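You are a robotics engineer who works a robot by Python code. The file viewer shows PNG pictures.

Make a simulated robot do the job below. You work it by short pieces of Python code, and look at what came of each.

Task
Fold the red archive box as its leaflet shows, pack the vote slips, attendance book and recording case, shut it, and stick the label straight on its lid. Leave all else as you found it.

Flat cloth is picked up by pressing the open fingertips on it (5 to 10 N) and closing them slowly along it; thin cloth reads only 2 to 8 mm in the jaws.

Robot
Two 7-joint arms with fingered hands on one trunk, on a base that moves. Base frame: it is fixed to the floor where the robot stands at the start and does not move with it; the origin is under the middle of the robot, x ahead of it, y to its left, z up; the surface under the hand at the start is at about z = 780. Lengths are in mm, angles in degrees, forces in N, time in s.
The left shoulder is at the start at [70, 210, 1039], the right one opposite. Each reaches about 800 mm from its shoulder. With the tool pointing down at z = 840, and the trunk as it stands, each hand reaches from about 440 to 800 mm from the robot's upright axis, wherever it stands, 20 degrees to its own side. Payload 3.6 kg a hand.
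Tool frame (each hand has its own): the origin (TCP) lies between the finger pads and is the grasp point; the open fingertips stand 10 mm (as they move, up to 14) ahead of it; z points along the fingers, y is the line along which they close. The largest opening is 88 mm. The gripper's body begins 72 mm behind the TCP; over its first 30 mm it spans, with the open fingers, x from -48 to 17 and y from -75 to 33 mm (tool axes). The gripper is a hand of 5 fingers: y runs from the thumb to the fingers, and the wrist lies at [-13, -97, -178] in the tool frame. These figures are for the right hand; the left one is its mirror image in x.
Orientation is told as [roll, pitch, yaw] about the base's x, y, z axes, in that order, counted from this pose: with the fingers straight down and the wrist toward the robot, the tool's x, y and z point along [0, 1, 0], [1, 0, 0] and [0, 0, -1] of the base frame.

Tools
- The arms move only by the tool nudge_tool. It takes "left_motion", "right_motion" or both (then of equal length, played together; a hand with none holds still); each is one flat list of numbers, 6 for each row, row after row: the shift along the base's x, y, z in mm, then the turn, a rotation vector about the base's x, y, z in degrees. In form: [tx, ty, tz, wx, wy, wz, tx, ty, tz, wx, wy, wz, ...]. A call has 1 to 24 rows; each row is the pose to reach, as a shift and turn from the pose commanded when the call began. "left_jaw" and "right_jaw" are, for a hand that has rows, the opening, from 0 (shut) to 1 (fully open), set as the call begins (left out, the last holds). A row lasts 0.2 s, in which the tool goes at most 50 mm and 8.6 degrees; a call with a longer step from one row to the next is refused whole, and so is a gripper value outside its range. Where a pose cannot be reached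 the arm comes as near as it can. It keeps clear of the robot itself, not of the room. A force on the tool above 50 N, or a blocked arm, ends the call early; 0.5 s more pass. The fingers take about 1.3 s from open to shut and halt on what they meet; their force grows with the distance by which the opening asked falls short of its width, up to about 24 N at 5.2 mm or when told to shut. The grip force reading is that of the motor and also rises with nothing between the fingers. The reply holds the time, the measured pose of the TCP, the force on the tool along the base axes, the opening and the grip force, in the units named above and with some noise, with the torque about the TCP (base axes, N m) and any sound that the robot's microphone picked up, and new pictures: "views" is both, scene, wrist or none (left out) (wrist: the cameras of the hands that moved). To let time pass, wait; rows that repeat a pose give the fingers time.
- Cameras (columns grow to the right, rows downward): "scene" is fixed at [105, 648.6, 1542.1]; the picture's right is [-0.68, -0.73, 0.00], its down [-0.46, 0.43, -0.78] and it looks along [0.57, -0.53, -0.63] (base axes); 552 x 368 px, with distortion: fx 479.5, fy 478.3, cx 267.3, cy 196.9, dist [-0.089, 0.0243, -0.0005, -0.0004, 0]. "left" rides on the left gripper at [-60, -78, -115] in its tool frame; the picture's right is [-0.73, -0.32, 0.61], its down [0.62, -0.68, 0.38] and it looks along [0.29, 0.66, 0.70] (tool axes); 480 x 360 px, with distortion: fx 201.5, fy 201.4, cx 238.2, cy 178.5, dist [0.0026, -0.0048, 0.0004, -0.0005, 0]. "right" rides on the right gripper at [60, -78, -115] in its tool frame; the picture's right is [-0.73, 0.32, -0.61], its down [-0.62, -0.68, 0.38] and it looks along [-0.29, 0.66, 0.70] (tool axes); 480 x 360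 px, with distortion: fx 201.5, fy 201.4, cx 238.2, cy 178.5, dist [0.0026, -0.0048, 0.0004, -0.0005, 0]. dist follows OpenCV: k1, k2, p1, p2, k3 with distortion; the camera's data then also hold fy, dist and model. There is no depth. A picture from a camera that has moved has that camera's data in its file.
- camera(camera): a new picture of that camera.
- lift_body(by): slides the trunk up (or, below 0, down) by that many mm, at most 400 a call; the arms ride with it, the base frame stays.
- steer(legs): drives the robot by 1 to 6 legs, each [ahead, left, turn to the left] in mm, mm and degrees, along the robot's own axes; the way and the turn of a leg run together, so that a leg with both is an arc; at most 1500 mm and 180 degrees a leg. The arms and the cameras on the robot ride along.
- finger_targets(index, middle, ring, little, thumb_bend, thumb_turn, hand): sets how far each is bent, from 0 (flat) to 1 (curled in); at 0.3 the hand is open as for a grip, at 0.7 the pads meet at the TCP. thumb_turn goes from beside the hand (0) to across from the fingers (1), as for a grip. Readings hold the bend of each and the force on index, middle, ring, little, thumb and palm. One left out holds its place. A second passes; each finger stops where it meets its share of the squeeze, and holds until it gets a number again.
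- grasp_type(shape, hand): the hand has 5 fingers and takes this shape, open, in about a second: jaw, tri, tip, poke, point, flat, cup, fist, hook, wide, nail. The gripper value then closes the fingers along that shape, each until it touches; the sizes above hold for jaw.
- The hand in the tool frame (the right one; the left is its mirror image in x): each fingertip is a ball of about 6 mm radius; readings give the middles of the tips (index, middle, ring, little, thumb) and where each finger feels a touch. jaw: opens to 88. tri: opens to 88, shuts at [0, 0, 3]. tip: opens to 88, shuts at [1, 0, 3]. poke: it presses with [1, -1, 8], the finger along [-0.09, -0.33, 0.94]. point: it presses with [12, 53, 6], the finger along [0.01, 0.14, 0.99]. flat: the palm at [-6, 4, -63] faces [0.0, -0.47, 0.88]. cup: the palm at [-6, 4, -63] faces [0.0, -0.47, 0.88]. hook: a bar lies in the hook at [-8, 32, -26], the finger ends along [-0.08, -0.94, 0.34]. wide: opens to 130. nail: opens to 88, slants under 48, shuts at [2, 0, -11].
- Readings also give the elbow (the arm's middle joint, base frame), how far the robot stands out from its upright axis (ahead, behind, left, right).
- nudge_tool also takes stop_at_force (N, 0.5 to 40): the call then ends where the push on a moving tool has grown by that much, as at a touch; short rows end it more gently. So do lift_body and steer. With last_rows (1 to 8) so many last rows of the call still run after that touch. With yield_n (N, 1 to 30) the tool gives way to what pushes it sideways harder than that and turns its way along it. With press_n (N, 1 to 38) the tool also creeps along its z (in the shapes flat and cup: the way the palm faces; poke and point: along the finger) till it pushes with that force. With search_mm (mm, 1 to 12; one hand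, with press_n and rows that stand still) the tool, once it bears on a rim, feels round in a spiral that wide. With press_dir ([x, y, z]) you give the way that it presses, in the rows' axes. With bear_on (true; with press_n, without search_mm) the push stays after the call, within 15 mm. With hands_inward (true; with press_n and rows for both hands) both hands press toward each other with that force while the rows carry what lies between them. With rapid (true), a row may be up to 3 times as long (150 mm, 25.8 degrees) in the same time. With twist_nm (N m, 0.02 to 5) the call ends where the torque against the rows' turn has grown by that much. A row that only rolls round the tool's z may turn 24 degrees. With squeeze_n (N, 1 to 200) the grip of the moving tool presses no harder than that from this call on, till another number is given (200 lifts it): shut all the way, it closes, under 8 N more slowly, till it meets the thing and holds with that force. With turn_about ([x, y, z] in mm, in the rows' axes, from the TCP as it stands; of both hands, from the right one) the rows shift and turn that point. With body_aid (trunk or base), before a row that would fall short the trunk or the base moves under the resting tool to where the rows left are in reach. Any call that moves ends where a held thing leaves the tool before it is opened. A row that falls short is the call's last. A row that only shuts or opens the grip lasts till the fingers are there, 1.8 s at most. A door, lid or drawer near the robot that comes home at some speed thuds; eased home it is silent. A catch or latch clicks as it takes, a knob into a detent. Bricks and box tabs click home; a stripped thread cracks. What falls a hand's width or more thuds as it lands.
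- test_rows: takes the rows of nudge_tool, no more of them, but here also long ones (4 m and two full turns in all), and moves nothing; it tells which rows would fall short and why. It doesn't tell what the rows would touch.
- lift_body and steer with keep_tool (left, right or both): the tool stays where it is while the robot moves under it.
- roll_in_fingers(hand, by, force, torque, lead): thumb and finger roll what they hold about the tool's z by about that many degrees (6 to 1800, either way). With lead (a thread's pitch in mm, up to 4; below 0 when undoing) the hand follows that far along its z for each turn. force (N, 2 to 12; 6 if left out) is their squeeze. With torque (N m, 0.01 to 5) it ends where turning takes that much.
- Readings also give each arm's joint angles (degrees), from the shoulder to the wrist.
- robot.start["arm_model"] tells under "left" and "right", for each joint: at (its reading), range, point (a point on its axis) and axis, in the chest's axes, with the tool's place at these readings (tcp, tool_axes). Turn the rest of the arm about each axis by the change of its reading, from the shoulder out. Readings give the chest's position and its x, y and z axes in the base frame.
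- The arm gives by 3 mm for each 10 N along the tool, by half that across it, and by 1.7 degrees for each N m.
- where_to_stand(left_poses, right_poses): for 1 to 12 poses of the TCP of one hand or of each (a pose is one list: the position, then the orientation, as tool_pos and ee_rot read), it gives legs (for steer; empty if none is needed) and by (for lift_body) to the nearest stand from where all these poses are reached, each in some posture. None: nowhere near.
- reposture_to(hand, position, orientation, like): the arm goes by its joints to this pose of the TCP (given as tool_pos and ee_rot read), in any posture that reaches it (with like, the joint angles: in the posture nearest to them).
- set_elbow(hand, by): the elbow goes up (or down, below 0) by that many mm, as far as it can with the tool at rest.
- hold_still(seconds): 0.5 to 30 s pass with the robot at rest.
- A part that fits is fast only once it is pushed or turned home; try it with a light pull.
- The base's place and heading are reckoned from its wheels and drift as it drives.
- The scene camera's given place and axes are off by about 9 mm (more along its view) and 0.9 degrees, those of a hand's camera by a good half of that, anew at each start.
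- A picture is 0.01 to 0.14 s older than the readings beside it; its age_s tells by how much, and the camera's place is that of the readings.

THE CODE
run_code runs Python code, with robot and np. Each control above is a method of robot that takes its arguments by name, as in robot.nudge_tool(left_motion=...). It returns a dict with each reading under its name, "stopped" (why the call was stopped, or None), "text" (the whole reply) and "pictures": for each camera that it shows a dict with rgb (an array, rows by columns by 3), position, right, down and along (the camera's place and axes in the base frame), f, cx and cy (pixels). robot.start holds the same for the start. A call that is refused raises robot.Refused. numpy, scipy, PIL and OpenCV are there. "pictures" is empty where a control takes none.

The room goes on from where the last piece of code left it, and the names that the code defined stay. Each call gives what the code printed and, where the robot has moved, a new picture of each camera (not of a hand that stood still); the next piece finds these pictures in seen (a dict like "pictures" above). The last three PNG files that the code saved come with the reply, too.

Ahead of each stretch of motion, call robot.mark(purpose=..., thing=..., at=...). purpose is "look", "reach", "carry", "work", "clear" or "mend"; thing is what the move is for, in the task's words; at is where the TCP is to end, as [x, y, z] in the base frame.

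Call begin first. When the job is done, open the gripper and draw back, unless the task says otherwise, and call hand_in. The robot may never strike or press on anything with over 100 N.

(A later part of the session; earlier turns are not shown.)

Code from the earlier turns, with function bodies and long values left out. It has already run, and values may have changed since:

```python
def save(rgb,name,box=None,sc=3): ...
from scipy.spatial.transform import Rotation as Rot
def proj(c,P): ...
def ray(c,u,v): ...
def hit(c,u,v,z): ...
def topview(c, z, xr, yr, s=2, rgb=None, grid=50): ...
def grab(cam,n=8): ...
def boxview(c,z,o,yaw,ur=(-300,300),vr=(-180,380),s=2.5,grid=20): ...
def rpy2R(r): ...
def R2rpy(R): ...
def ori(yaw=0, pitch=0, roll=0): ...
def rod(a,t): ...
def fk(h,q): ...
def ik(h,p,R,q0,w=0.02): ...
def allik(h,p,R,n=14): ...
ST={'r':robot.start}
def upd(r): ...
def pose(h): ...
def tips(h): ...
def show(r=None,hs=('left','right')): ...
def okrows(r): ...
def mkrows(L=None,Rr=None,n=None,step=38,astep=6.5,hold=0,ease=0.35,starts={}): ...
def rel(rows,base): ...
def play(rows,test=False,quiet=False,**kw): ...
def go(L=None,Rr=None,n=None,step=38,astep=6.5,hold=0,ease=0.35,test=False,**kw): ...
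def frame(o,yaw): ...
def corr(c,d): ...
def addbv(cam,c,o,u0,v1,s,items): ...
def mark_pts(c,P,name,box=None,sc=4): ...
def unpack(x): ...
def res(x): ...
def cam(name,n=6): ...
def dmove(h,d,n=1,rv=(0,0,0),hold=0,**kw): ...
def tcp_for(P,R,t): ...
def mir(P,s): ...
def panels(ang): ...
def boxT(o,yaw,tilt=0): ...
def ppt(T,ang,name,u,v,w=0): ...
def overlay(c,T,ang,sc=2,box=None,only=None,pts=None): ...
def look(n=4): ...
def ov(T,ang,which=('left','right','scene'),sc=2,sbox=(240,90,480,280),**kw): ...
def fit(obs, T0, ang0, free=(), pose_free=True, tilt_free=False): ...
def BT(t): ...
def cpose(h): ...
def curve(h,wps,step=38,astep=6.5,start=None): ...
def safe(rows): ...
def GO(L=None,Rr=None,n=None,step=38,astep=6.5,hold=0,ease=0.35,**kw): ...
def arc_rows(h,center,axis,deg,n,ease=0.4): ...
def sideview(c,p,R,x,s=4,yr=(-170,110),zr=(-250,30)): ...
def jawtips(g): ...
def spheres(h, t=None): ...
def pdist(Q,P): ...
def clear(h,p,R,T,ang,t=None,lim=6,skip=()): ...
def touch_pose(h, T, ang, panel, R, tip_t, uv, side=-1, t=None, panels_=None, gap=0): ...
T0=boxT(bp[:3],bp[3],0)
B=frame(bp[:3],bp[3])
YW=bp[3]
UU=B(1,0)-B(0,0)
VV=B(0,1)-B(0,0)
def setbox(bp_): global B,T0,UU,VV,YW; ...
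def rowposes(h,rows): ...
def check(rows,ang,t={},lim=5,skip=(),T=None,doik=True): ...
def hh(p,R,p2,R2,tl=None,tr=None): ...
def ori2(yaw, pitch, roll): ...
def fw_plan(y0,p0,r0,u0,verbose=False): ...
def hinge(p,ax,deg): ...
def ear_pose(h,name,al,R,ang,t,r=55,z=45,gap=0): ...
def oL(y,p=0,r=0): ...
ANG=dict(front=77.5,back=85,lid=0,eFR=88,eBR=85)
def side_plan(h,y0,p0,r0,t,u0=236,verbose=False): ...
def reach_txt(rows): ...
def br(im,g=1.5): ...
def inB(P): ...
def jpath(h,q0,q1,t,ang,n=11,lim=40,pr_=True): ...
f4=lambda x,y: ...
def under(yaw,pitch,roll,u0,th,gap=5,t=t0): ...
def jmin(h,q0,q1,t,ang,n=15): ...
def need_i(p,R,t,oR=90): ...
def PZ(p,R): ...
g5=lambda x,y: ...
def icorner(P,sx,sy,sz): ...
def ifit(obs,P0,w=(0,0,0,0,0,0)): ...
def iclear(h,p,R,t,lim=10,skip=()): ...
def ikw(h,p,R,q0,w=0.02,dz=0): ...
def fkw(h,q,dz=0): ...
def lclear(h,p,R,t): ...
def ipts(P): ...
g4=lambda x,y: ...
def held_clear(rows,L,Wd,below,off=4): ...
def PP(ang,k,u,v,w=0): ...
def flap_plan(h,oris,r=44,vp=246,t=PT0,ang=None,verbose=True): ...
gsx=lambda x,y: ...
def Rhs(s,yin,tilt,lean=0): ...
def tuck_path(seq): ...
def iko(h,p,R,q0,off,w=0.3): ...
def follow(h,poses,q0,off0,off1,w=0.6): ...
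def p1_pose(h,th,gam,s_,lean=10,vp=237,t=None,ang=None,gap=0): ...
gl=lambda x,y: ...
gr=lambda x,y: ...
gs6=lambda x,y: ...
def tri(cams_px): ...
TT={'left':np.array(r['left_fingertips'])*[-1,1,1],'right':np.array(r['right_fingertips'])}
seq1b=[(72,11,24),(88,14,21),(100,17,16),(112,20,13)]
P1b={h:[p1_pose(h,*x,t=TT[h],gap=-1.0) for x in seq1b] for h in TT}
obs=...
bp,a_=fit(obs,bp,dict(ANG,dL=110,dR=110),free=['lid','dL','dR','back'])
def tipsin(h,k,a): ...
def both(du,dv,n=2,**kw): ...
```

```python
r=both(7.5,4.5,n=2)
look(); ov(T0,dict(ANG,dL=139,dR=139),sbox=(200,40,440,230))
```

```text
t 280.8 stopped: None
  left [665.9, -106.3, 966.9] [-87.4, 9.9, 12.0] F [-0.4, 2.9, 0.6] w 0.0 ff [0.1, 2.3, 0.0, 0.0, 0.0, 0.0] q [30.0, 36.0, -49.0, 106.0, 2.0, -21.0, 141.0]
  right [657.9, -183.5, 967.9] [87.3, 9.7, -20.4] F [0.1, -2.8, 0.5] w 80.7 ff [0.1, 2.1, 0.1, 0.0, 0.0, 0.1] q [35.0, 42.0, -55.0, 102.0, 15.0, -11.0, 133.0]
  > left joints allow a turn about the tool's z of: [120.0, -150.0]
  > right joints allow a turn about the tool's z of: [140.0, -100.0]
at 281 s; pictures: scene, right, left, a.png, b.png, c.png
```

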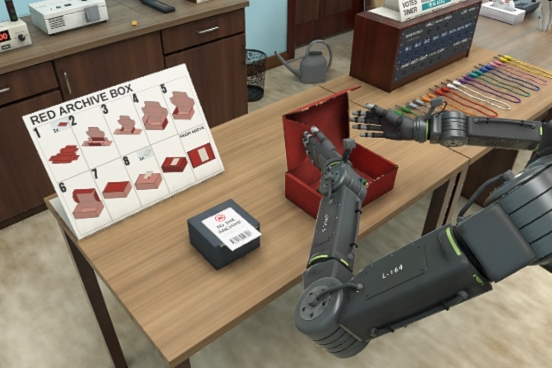

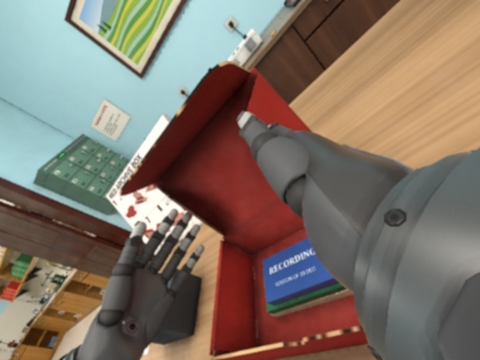

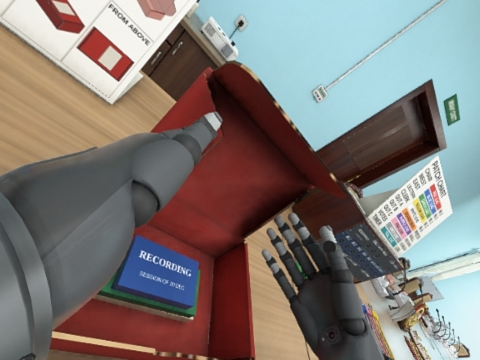

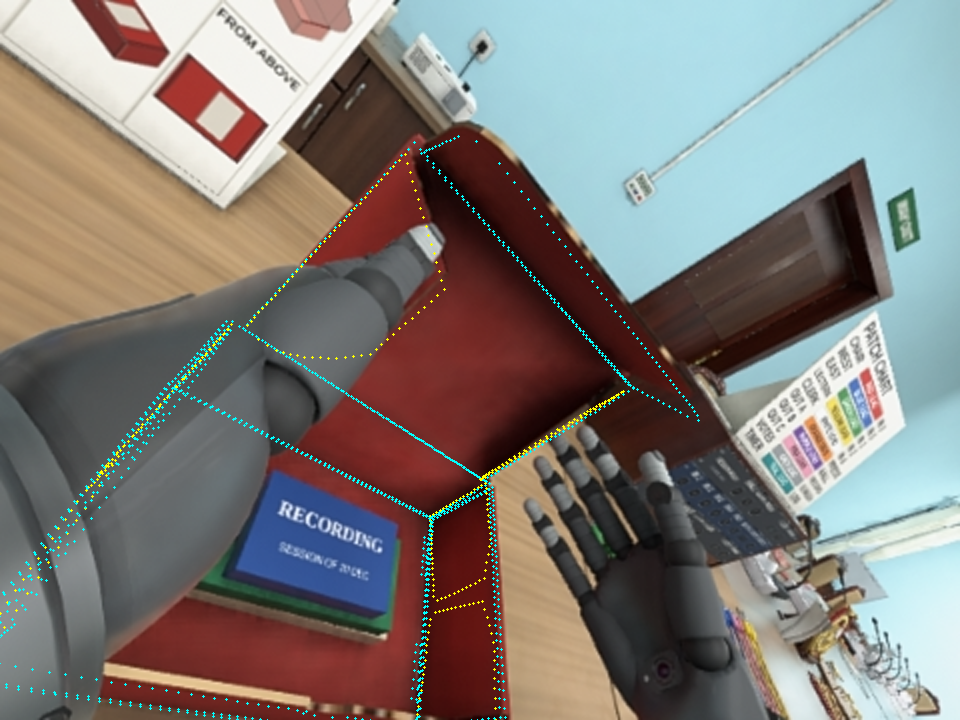

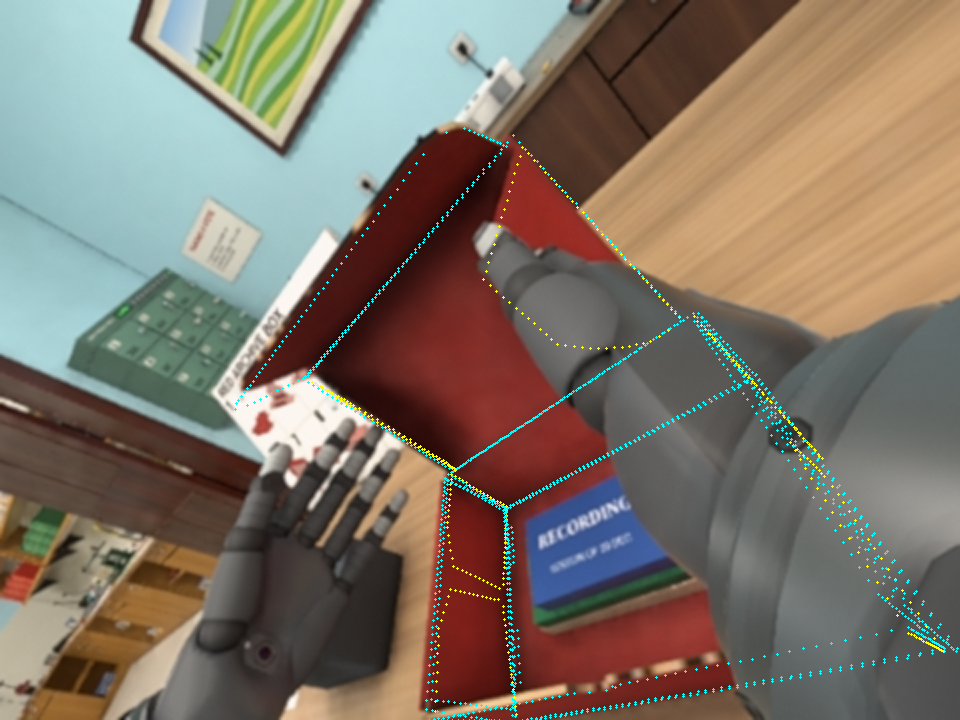

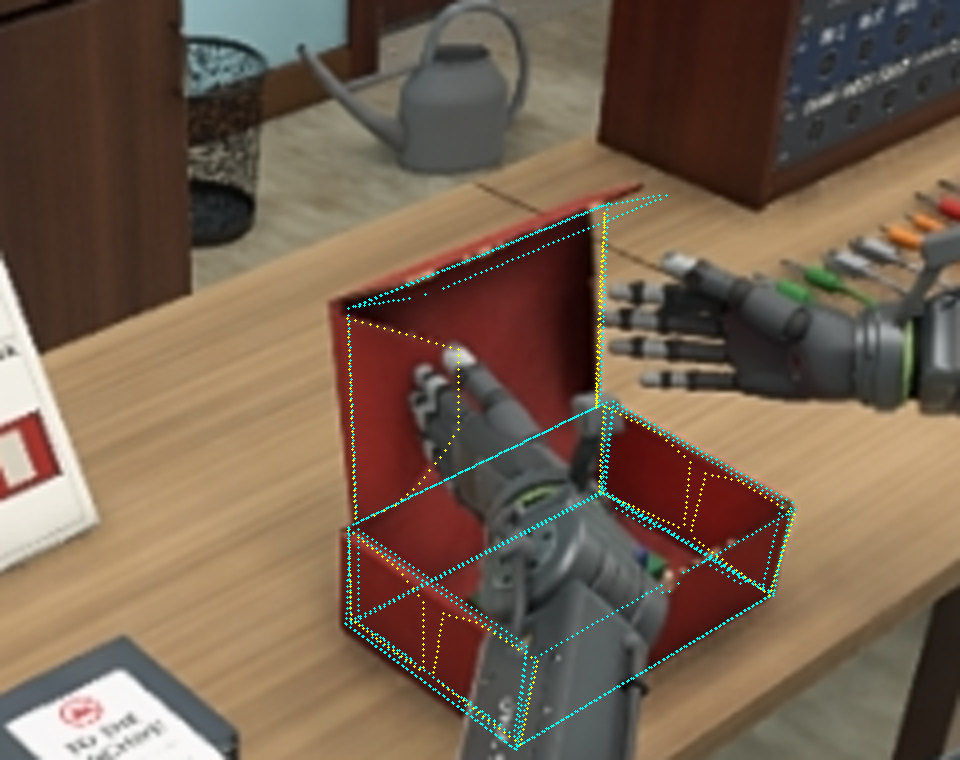

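```python
r=both(3.5,3,n=1,quiet=True); show()
robot.mark(purpose='clear',thing='both dust flaps of the lid',at=(cpose('left')[0]-UU*55-VV*15).round().tolist())
dd=np.array([[-6,-5],[-16,-11],[-30,-14],[-45,-15],[-55,-15]],float)
rows={'left':np.array([np.r_[UU*a+VV*b,0,0,0] for a,b in dd]),'right':np.array([np.r_[-UU*a+VV*b,0,0,0] for a,b in dd])}
r=play(safe(rows))
look(); ov(T0,dict(ANG,dL=93,dR=93),sbox=(200,40,440,230))
```

```text
t 281.6 stopped: None
  left [667.9, -109.3, 968.4] [-87.3, 9.9, 12.1] F [0.0, 2.3, 0.4] w 0.0 ff [0.0, 2.3, 0.0, 0.1, 0.0, 0.0] q [30.0, 36.0, -50.0, 105.0, 2.0, -21.0, 140.0]
  right [660.9, -180.3, 968.2] [87.3, 9.7, -20.4] F [-1.9, -2.4, 0.0] w 0.0 ff [0.0, 2.3, 0.1, 0.1, 0.1, 0.0] q [36.0, 41.0, -55.0, 101.0, 15.0, -12.0, 133.0]
  > left joints allow a turn about the tool's z of: [120.0, -150.0]
  > right joints allow a turn about the tool's z of: [130.0, -100.0]
t 283.5 stopped: None
  left [657.3, -54.1, 966.7] [-87.4, 10.1, 11.7] F [1.7, 0.0, 0.0] w 0.0 ff [0.0, 0.0, 0.1, 0.0, 0.0, 0.0] q [26.0, 46.0, -47.0, 109.0, 4.0, -16.0, 143.0]
  right [641.3, -234.2, 968.3] [87.4, 9.8, -19.9] F [-0.5, 0.1, 0.0] w 0.0 ff [0.0, 0.0, 0.1, 0.0, 0.0, 0.0] q [35.0, 51.0, -56.0, 104.0, 19.0, -5.0, 134.0]
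  > left joints allow a turn about the tool's z of: [110.0, -150.0]
  > right joints allow a turn about the tool's z of: [30.0, -100.0]
at 283 s; pictures: scene, right, left, a.png, b.png, c.png
```

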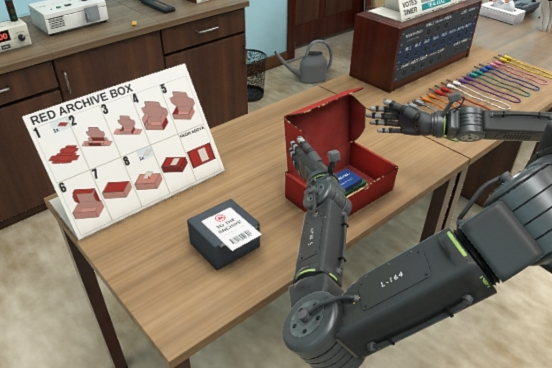

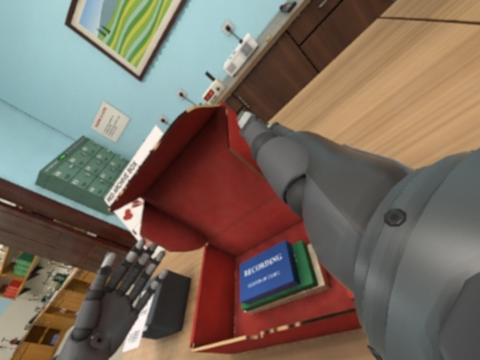

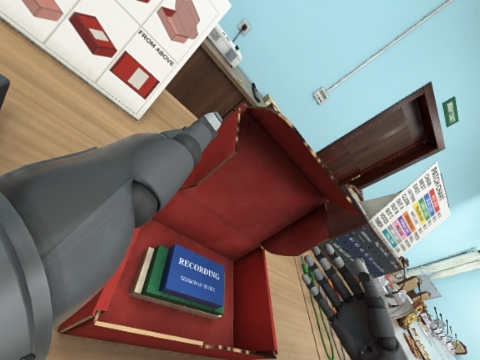

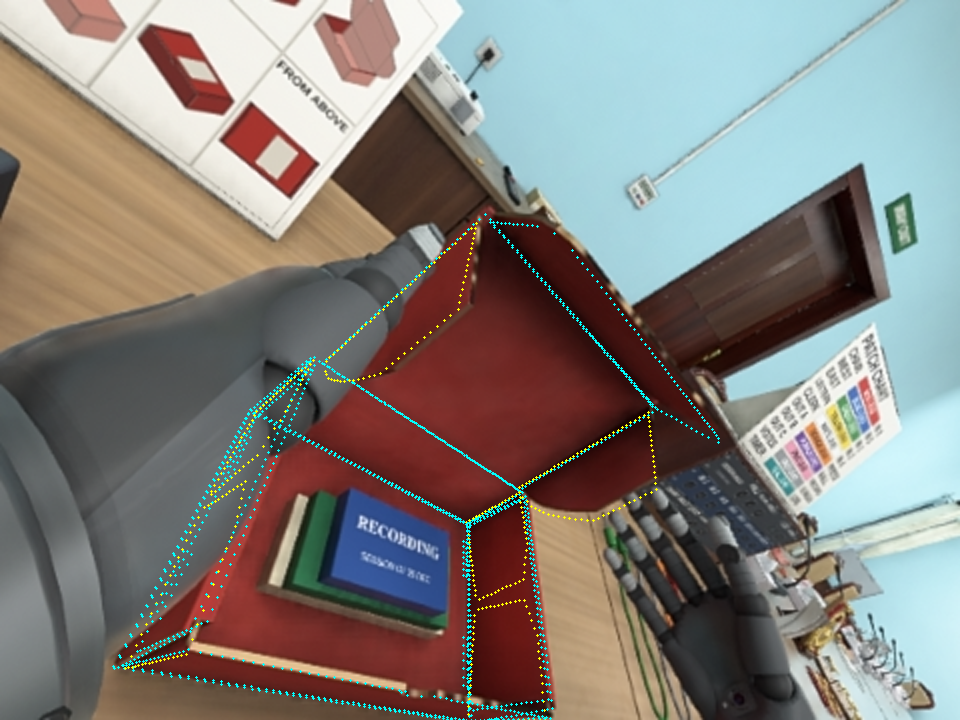

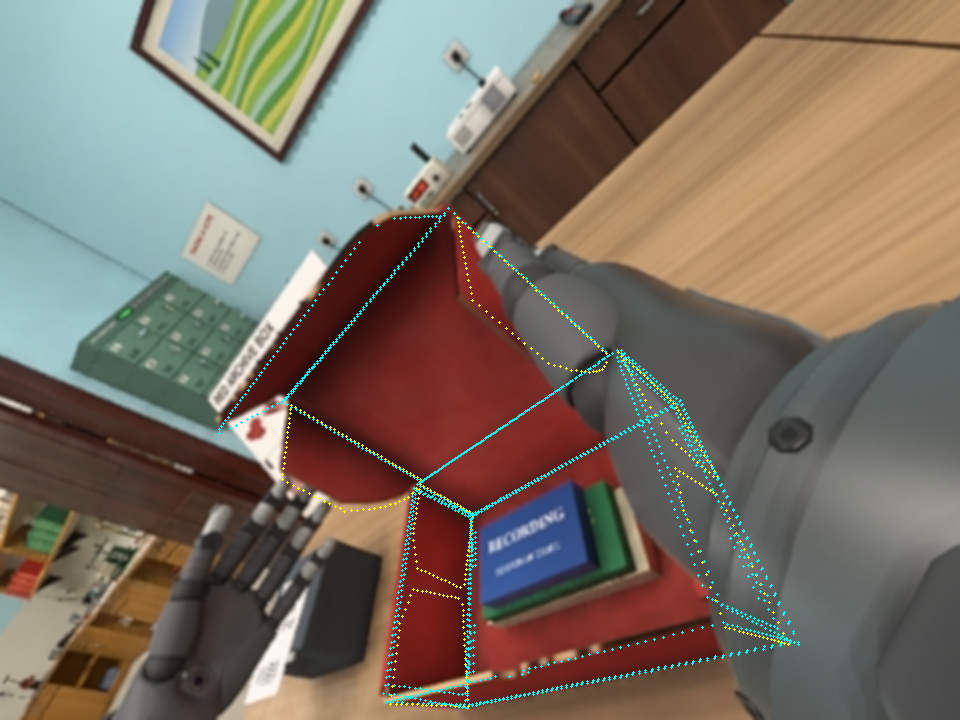

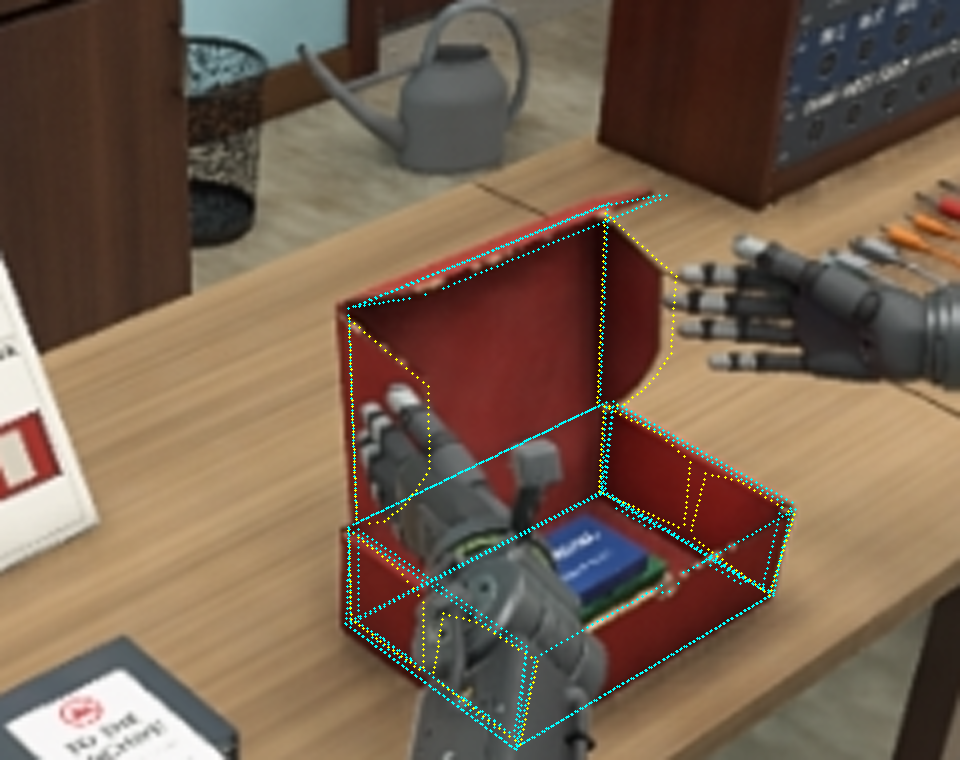

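```python
obs=[('left','dL',-171.7,265,236.5,152.5),('left','dR',171.7,265,328,239.5),('left','lid',108.4,294,329,201),('left','lid',108.4,149,261.5,247),('left','base',111,76,234,261),('left','lid',-108.4,294,243,104.5),('left','front',-115,-149,95,323),('left','base',-120.5,-78,57,331),('left','front',115,-149,277,355),
('right','dL',-171.7,265,139,234),('right','dR',171.7,265,229,148),('right','lid',-108.4,294,140,198),('right','base',-111,76,236,257),('right','lid',-108.4,149,208,242),('right','lid',108.4,294,225,103),('right','front',-115,-149,192,350),
('scene','front',115,-149,*gsx(790,508)),('scene','base',120.5,-78,*gsx(771,594)),('scene','base',-120.5,78,*gsx(342,625)),('scene','lid',-108.4,294,*gsx(336,305)),('scene','tuck',99,355,*gsx(653,192)),('scene','dR',171.7,265,*gsx(664,273))]
bp,a_=fit(obs,bp,dict(ANG,dL=95,dR=95),free=['lid','dL','dR','back','tuck','front']); setbox(bp); Ti=np.linalg.inv(T0); ANG.update({k:float(a_[k]) for k in ['lid','back','dL','dR','tuck','front']})
ov(T0,ANG,sbox=(200,40,440,230))
```

```text
pose [ 686.8 -148.3  782.3   -4.1    0. ] {'lid': -11.7, 'dL': 98.0, 'dR': 97.8, 'back': 92.3, 'tuck': 69.4, 'front': 83.7} res [-0.9  0.4 -0.6 -1.  -2.9  0.8 -2.4 -0.3 -2.4 -2.5 -1.9  0.8  0.1 -0.3
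 -1.9  0.6 -2.5  1.7  1.9  0.1  0.4 -0.3  2.5  0.5  1.2 -2.3  1.7  0.9
 -0.1 -0.8  1.2 -0.4  0.7 -0.1  0.7 -0.8 -1.  -1.   1.4  0.3  1.2 -0.2
  0.1 -0.8]
at 283 s; pictures: a.png, b.png, c.png
```

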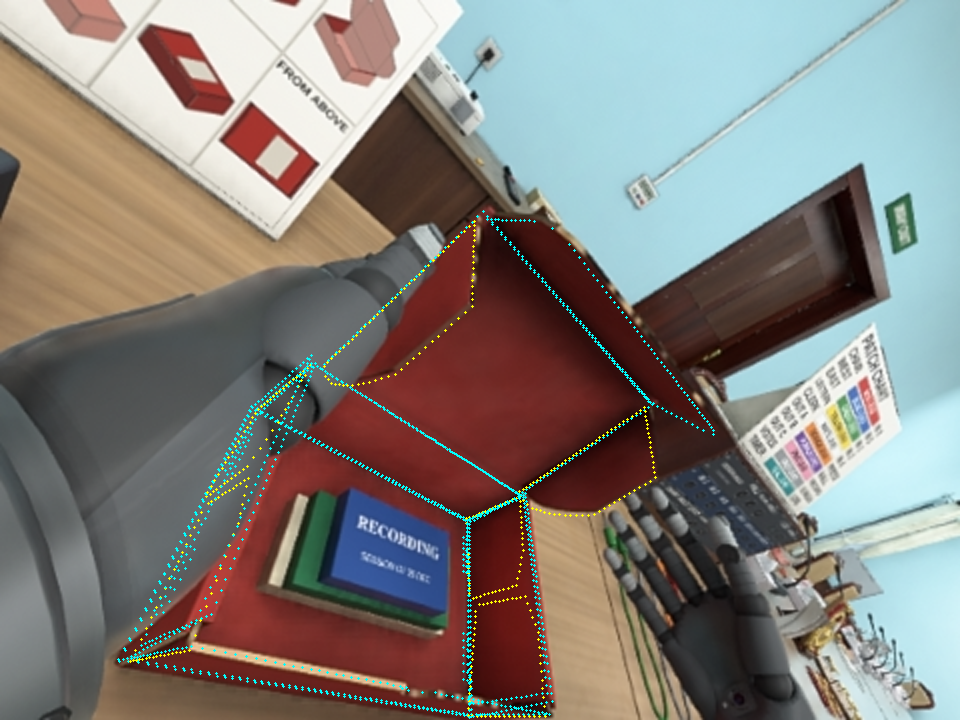

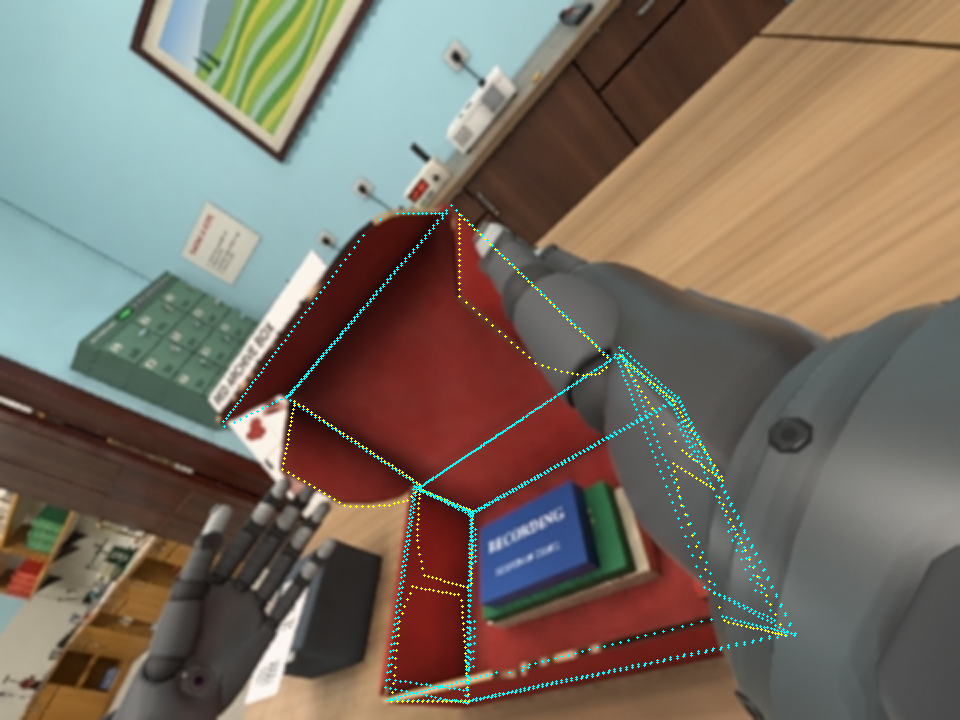

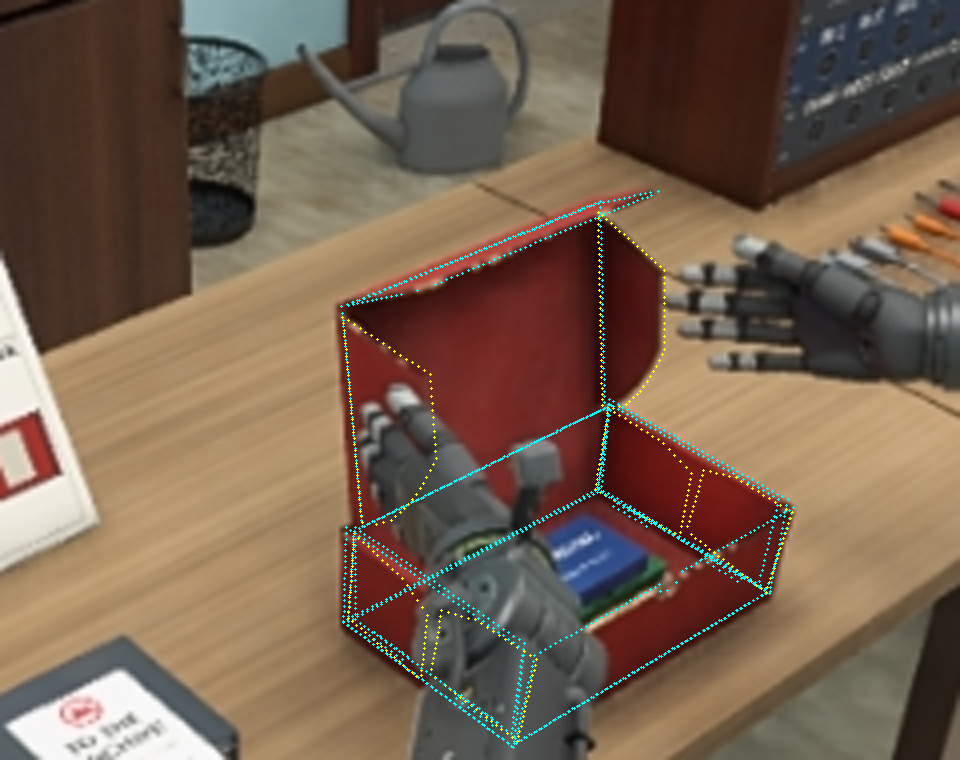

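```python
ANG.update(back=88,lid=-7.5,tuck=67,front=84)
def lida(al,th,**k): return dict(ANG,lid=180-k.pop('back',ANG['back'])-al,tuck=th,**k)
def corner(al,d,pitch,g,u=0,back=88):
    t=jawtips(g); R=ori(YW,pitch); a=dict(lida(al,67,back=back),back=back)
    P=PP(a,'lid',u+9,294-d,-8); return tcp_for(P,R,t[1]),R
for al,d,pt,g,th in [(99,14,0,1,67),(85,17,0,1,67),(70,20,0,1,67),(55,24,0,1,67),(40,28,0,1,67),(38,28,2,.58,69),(36,28,14,.54,85),(33,28,28,.53,101),(26,28,35,.53,101),(20,28,41,.53,101),(19,28,15,.8,88),(10,29,8,.8,86),(0,30,4,.8,84)]:
    p,R=corner(al,d,pt,g); a=lida(al,th)
    Mt=T0@panels(a)['tuck'][0]; tt=(np.linalg.inv(Mt)@np.r_[p+R@jawtips(g)[4],1])[:3]
    print(al,th,inB(p)[0].round(),'thumb',(tt-[0,294,0]).round(),'tip',inB(PP(a,'tuck',0,359,-2))[0].round(),clear('right',p,R,T0,a,t=jawtips(g),lim=10))
for pt in (15,25):
    R=ori(YW-90,pt); tJ=jawtips(.7); p=tcp_for(B(-117,0,75+6),R,tJ[1]*[-1,1,1])
    print(pt,inB(p+(tJ*[-1,1,1])@R.T).round(),clear('left',p,R,T0,lida(20,100),t=tJ,lim=10),iclear('left',p,R,tJ,lim=40,skip=('slips','book','case')))
```

```text
99 67 [ -0.  56. 203.] thumb [ 0. 74. 60.] tip [ -0.  47. 250.] ['lid:lT-2@(36,298,-3)', 'tuck:lT-2@(36,294,-6)']
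85 67 [ -0.  24. 203.] thumb [ 0. 83. 41.] tip [ -0.   4. 237.] ['lid:iT-1@(-5,278,-7)', 'tuck:lT-0@(36,289,-6)']
70 67 [ -0.  -8. 195.] thumb [ 0. 86. 18.] tip [ -0. -36. 213.] ['lid:iT-1@(-5,275,-7)', 'tuck:lT+5@(36,283,-4)']
55 67 [ -0. -35. 178.] thumb [-0. 82. -4.] tip [ -0. -68. 178.] ['lid:iT-0@(-5,271,-8)', 'tuck:tT+9@(-0,376,-4)']
40 67 [  0. -57. 156.] thumb [  0.  71. -25.] tip [  0. -91. 137.] ['lid:mT+0@(9,266,-8)']
38 69 [ -0. -41. 155.] thumb [-0. 38. -9.] tip [ -0. -92. 129.] ['lid:mT+0@(9,266,-8)', 'tuck:tT+1@(-0,332,-9)']
36 85 [  0. -43. 146.] thumb [-0. 39. -9.] tip [ -0. -82. 109.] ['lid:iT-0@(-5,267,-8)', 'tuck:tT+1@(0,333,-9)']
33 101 [ -0. -45. 134.] thumb [ -0.  43. -11.] tip [ -0. -68.  91.] ['lid:iT-0@(-5,267,-8)', 'tuck:tT+2@(-0,337,-11)']
26 101 [ -0. -52. 118.] thumb [ -0.  43. -11.] tip [ -0. -70.  73.] ['lid:iT-0@(-5,267,-8)', 'tuck:tT+2@(-0,337,-11)']
20 101 [ -0. -56. 105.] thumb [ -0.  43. -11.] tip [ -0. -69.  58.] ['front:tT+9@(-0,-157,9)', 'lid:iT-0@(-5,267,-8)', 'tuck:tT+2@(-0,337,-11)']
19 88 [ -0. -71. 111.] thumb [ -0.  39. -41.] tip [ -0. -83.  59.] ['lid:mT+0@(9,266,-8)']
10 86 [  0. -76.  99.] thumb [  0.  20. -50.] tip [ -0. -81.  34.] ['lid:mT+0@(9,265,-8)']
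0 84 [  0. -78.  82.] thumb [ -0.   3. -54.] tip [  0. -74.   7.] ['lid:mT+0@(9,264,-8)']
15 [[-118.  -14.   81.]
 [-117.    0.   81.]
 [-118.   14.   84.]
 [-122.   27.   97.]
 [-189.   -9.   63.]] ['lid:m-4@(-112,233,-3)', 'oL:mT+1@(-200,0,1)', 'iL:mT+2@(-191,0,4)', 'dL:m-4@(-106,233,-4)'] []
25 [[-118.  -14.   81.]
 [-117.    0.   81.]
 [-118.   14.   84.]
 [-125.   27.   96.]
 [-185.   -9.   51.]] ['lid:m+0@(-116,233,-3)', 'oL:mT+1@(-200,0,1)', 'iL:mT+2@(-191,0,4)', 'dL:m+0@(-105,233,-8)'] []
at 283 s; pictures: none, as the robot has not moved
```

```python
TL=TT['left']; Rh=ori(YW-90,2); ph=tcp_for(B(-117,-2,81),Rh,TL[1]*[-1,1,1])
print(clear('left',ph,Rh,T0,lida(12,90),t=TL,lim=12),iclear('left',ph,Rh,TL,lim=60,skip=('slips','book','case')))
U0=-32
def corner(al,d,pitch,g,u=U0,gap=0,th=67):
    t=jawtips(g); R=ori(YW,pitch); a=lida(al,th)
    return touch_pose('right',T0,a,'lid',R,t[1],(u+9,294-d),t=t,gap=gap),R
S1=[corner(al,d,pt,1) for al,d,pt in [(99,21,-2),(85,22,-1),(70,24,0),(55,26,0),(41,28,0)]]
for (p,R),al in zip(S1,(99,85,70,55,41)): print(al,inB(p)[0].round(),clear('right',p,R,T0,lida(al,67),t=jawtips(1),lim=16))
S2=[corner(38,28,2,.56),corner(36,28,14,.54),corner(33,28,27,.52),corner(26,28,34,.52),corner(20,28,40,.52)]
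preS=(S1[0][0]+VV*7+[0,0,4],S1[0][1]); sideS=(preS[0]+UU*215,preS[1])
pathR=[(B(175,-10,200),Rot.from_rotvec(Rot.from_matrix(sideS[1]@cpose('right')[1].T).as_rotvec()*0.5).as_matrix()@cpose('right')[1]),sideS]
pathL=[(B(-165,-30,160),Rot.from_rotvec(Rot.from_matrix(Rh@cpose('left')[1].T).as_rotvec()*0.5).as_matrix()@cpose('left')[1]),(ph+[0,0,14],Rh)]
rows=mkrows(L=pathL,Rr=pathR,astep=7.5); check(rows,ANG,t=TT,lim=12)
print(reach_txt(mkrows(Rr=pathR+[preS]+S1+S2)))
print([round(hh(ph,Rh,p,R,TL,jawtips(.6))) for p,R in S1+S2])
```

```text
['lid:mT+5@(-117,230,7)', 'oL:mT+1@(-200,-2,1)', 'iL:mT+2@(-191,-2,4)', 'dL:mT+3@(-115,230,-11)'] []
99 [-32.  61. 197.] ['lid:l+0@(4,299,-6)', 'tuck:l+0@(4,291,-8)']
85 [-32. 108. 206.] ['lid:t-0@(-32,294,7)', 'tuck:t-6@(-32,301,2)']
70 [-32.  -6. 191.] ['lid:iT+0@(-37,271,-8)', 'tuck:l+6@(4,283,-8)']
55 [-32. -34. 177.] ['lid:iT-0@(-37,269,-8)', 'tuck:tT+8@(-32,375,-3)']
41 [-32. -55. 157.] ['lid:mT+0@(-23,266,-8)']
hand-hand min 262
20 rows; every row is in reach
left fingertips at the last pose, as now bent (base frame): [[675.0, -22.0, 881.0], [693.0, -32.0, 877.0], [712.0, -26.0, 881.0], [732.0, -8.0, 890.0], [653.0, 13.0, 900.0]]
right fingertips at the last pose, as now bent (base frame): [[825.0, -331.0, 1000.0], [832.0, -351.0, 995.0], [824.0, -368.0, 999.0], [805.0, -386.0, 1011.0], [794.0, -305.0, 1021.0]]
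every row is in reach
[127, 145, 119, 106, 96, 93, 92, 107, 101, 96]
at 283 s; pictures: scene
```

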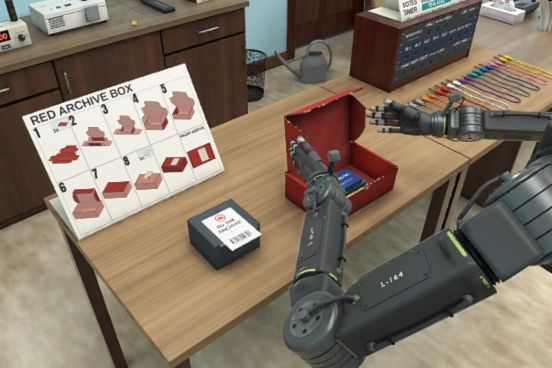

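```python
def corner(al,d,pitch,g,u=U0,gap=0,th=67,back=None):
    t=jawtips(g); R=ori(YW,pitch); a=lida(al,th) if back is None else dict(lida(al,th,back=back),back=back)
    M,Pn=panels(a)['lid']; M=T0@M; Mi=np.linalg.inv(M); n=-M[:3,2]; S,N=spheres('right',t); m=np.array([x[0] in 'imrl' and x not in('ring',) for x in N])
    p=tcp_for(PP(a,'lid',u+9,294-d,-22),R,t[1])
    for it in range(40):
        Wp=p+S[m,:3]@R.T; dd=(pdist((Mi@np.c_[Wp,np.ones(len(Wp))].T).T[:,:3],Pn)-S[m,3]).min()-gap
        if abs(dd)<0.05: break
        p=p-n*dd
    return p,R
S1=[corner(al,d,pt,1) for al,d,pt in [(99,21,-2),(85,22,-1),(70,24,0),(55,26,0),(41,28,0)]]
for (p,R),al in zip(S1,(99,85,70,55,41)): print(al,inB(p)[0].round(),clear('right',p,R,T0,lida(al,67),t=jawtips(1),lim=16))
print('side, open hand',clear('right',*sideS,T0,ANG,t=jawtips(1),lim=30))
robot.mark(purpose='reach',thing='red archive box (left wall) and its lid',at=ph.round().tolist())
r=play(safe(rows))
if not r['stopped']:
    r=upd(robot.grasp_type(shape='jaw',hand='right'))
    print(inB(tips('left')).round(1))
look(); ov(T0,ANG,sbox=(200,40,440,230))
```

```text
99 [-32.  61. 197.] ['lid:l+0@(4,299,-6)', 'tuck:l+0@(4,291,-8)']
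85 [-32.  26. 199.] ['lid:iT+0@(-37,273,-8)', 'tuck:l+1@(4,290,-8)']
70 [-32.  -6. 191.] ['lid:iT-0@(-37,271,-8)', 'tuck:l+6@(4,283,-8)']
55 [-32. -34. 177.] ['lid:iT+0@(-37,269,-8)', 'tuck:tT+8@(-32,375,-3)']
41 [-32. -55. 157.] ['lid:mT-0@(-23,266,-8)']
side, open hand []
t 289.5 stopped: None
  left [689.6, 58.4, 857.2] [-0.1, -2.2, -94.5] F [0.5, 0.7, -0.5] w 0.0 ff [0.1, 0.0, 0.0, 0.0, 0.1, 0.0] q [78.0, 41.0, -97.0, 64.0, -51.0, 60.0, 100.0]
  right [742.0, -335.8, 981.3] [0.0, 2.1, -4.2] F [0.6, 0.3, -0.2] w 0.0 ff [0.1, 0.0, 0.1, 0.0, 0.1, 0.0] q [84.0, 34.0, -82.0, 73.0, 63.0, -64.0, 39.0]
  > left joints allow a turn about the tool's z of: [30.0, -40.0]
  > right joints allow a turn about the tool's z of: [70.0, -60.0]
[[-126.1  -22.1   98.2]
 [-117.6   -3.7   94.1]
 [-124.5   14.2   98.7]
 [-144.6   34.   107.5]
 [-159.9  -46.4  116.1]]
at 292 s; pictures: scene, right, left, a.png, b.png, c.png
```

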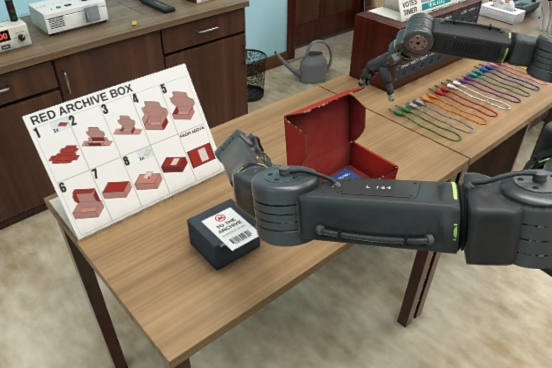

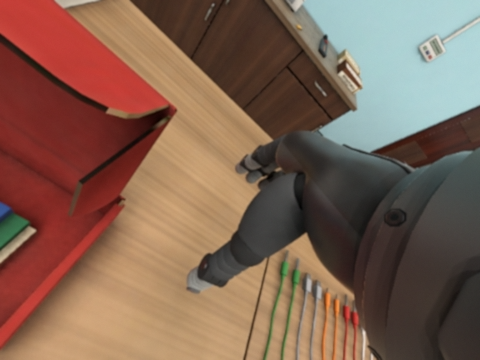

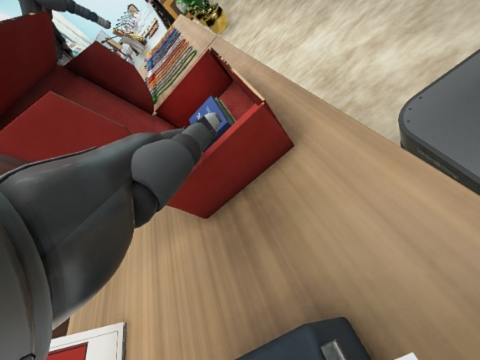

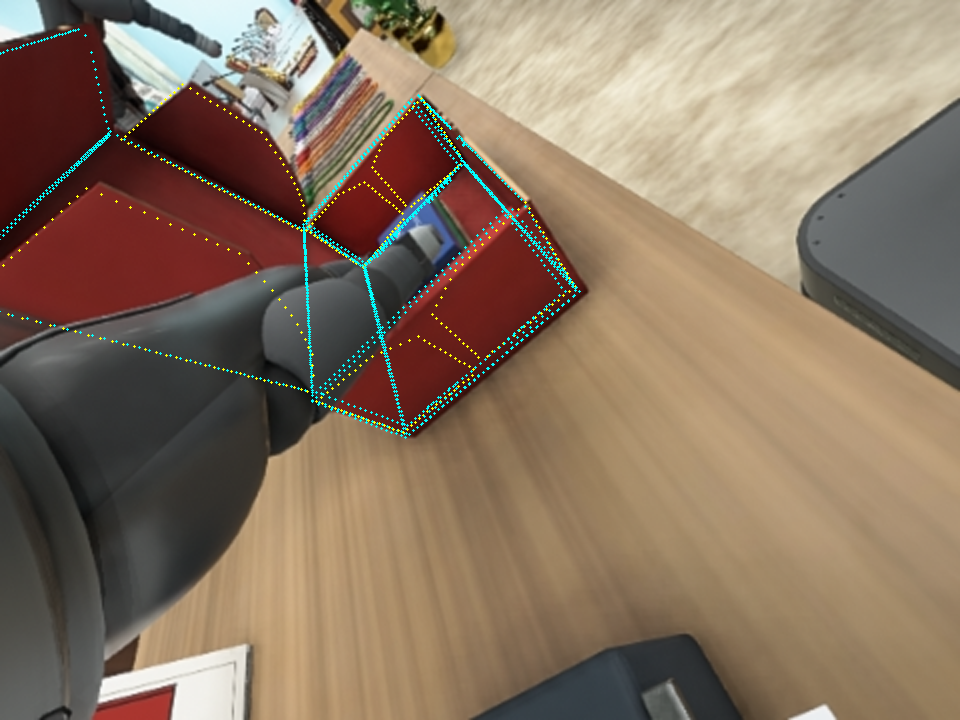

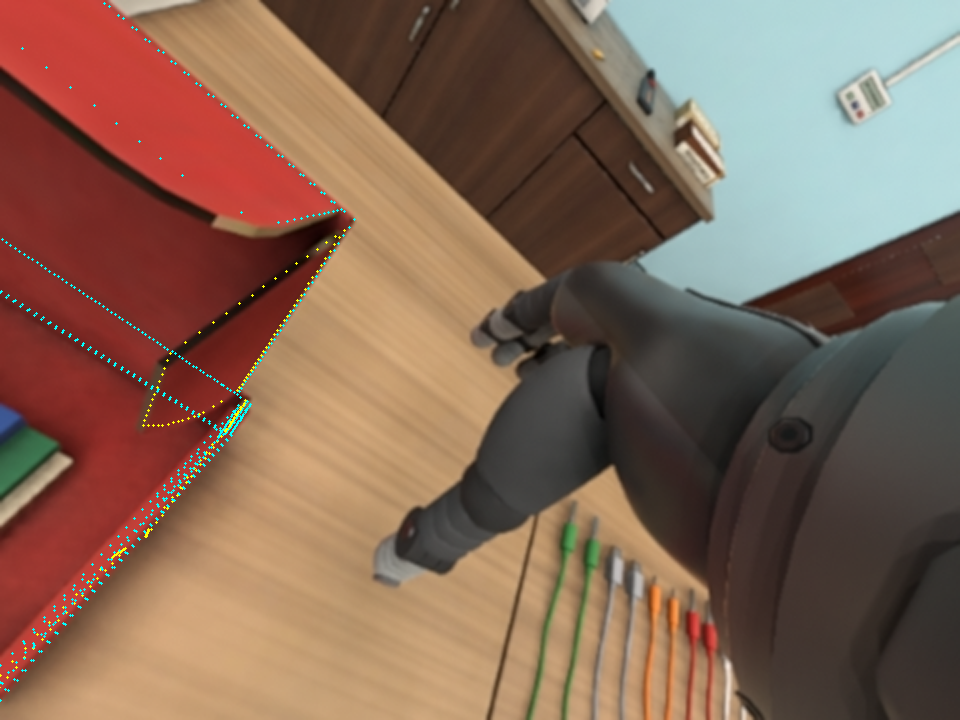

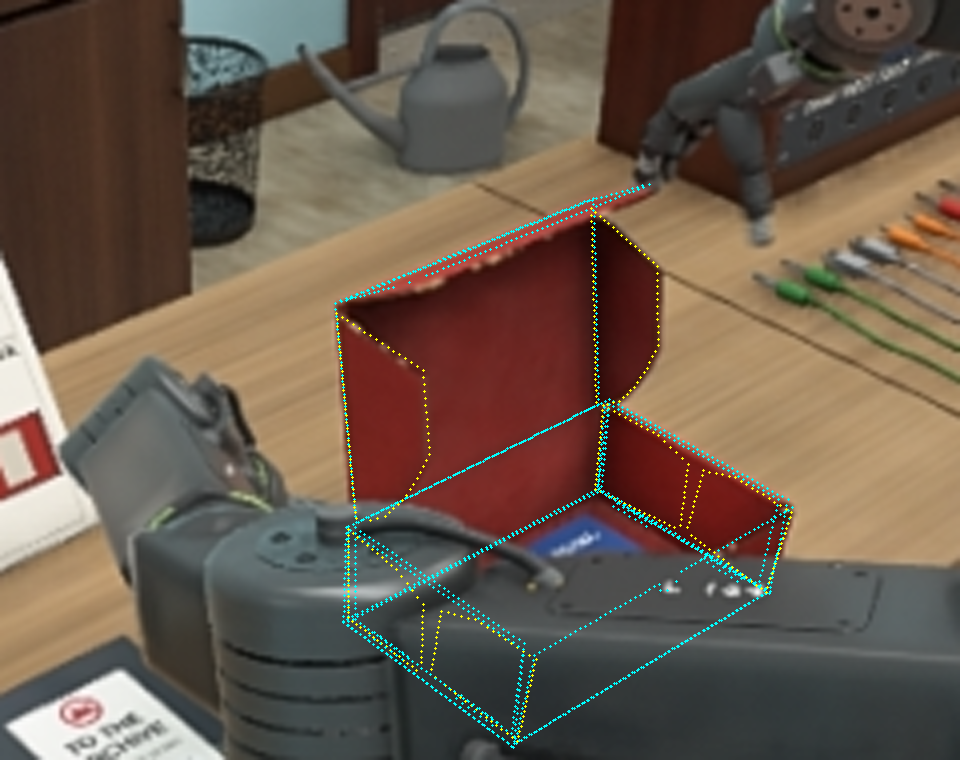

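```python
ANG['tuck']=70
robot.mark(purpose='work',thing='red archive box (hold it down on its left wall)',at=ph.round().tolist())
r=dmove('left',[0,0,-9],n=2,quiet=True)
r=dmove('left',[0,0,0],n=5,press_n=15,press_dir=[0,0,-1],bear_on=True)
print(inB(tips('left')).round(1),r['left_touch'])
```

```text
t 294.7 stopped: None
  left [691.4, 57.2, 832.2] [0.2, -3.4, -94.4] F [0.3, 3.0, 8.4] w 0.0 ff [0.0, 8.1, 0.0, 0.0, 0.0, 0.0] q [74.0, 39.0, -96.0, 60.0, -50.0, 59.0, 96.0]
  > left joints allow a turn about the tool's z of: [20.0, -40.0]
[[-125.4  -20.2   75. ]
 [-112.5   -1.2   77.5]
 [-123.9   16.1   75.7]
 [-144.3   35.8   84.1]
 [-159.6  -44.6   92. ]] [None, [8.5, 94.2, -19.7], None, None, None]
at 295 s; pictures: scene, left
```

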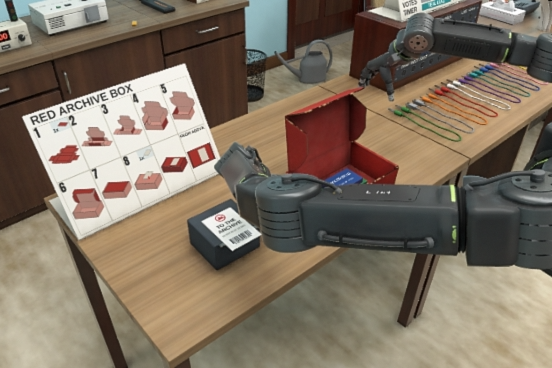

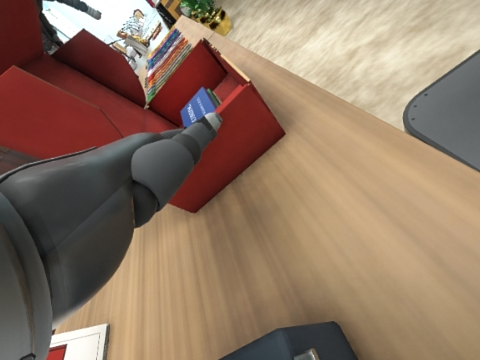

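```python
print('\n'.join(l for l in ST['r']['text'].split('\n') if l.startswith('left')))
look(); ov(T0,ANG,sbox=(200,40,440,230))
```

```text
left_tool_pos: [691.4, 57.2, 832.2]
left_ee_rot: [0.2, -3.4, -94.4]
left_ft_force: [0.3, 3.0, 8.4]
left_mean force: [0.27, 2.09, 3.9]
left_still pressing with: 15
left_torque: [-0.78, -0.03, 0.03]
left_gripper_width: 0.0
left_finger_force: 0.1
left_shape: flat
left_bend: [0.0, 0.0, 0.0, 0.0, 0.7, 0.0]
left_finger forces: [0.0, 8.1, 0.0, 0.0, 0.0, 0.0]
left_fingertips: [[-9.6, 81.3, -20.3], [9.5, 94.2, -22.0], [26.7, 82.6, -20.8], [46.4, 62.7, -30.4], [-34.1, 48.3, -39.4]]
left_touch: [-, [8.5, 94.2, -19.7], -, -, -]
left_joint angles: [74.2, 38.9, -95.6, 59.8, -49.9, 59.0, 95.5]
left_elbow: [452.3, 274.2, 1106.3]
left joints allow a turn about the tool's z of: [20.0, -40.0]
at 298 s; pictures: a.png, b.png, c.png
```

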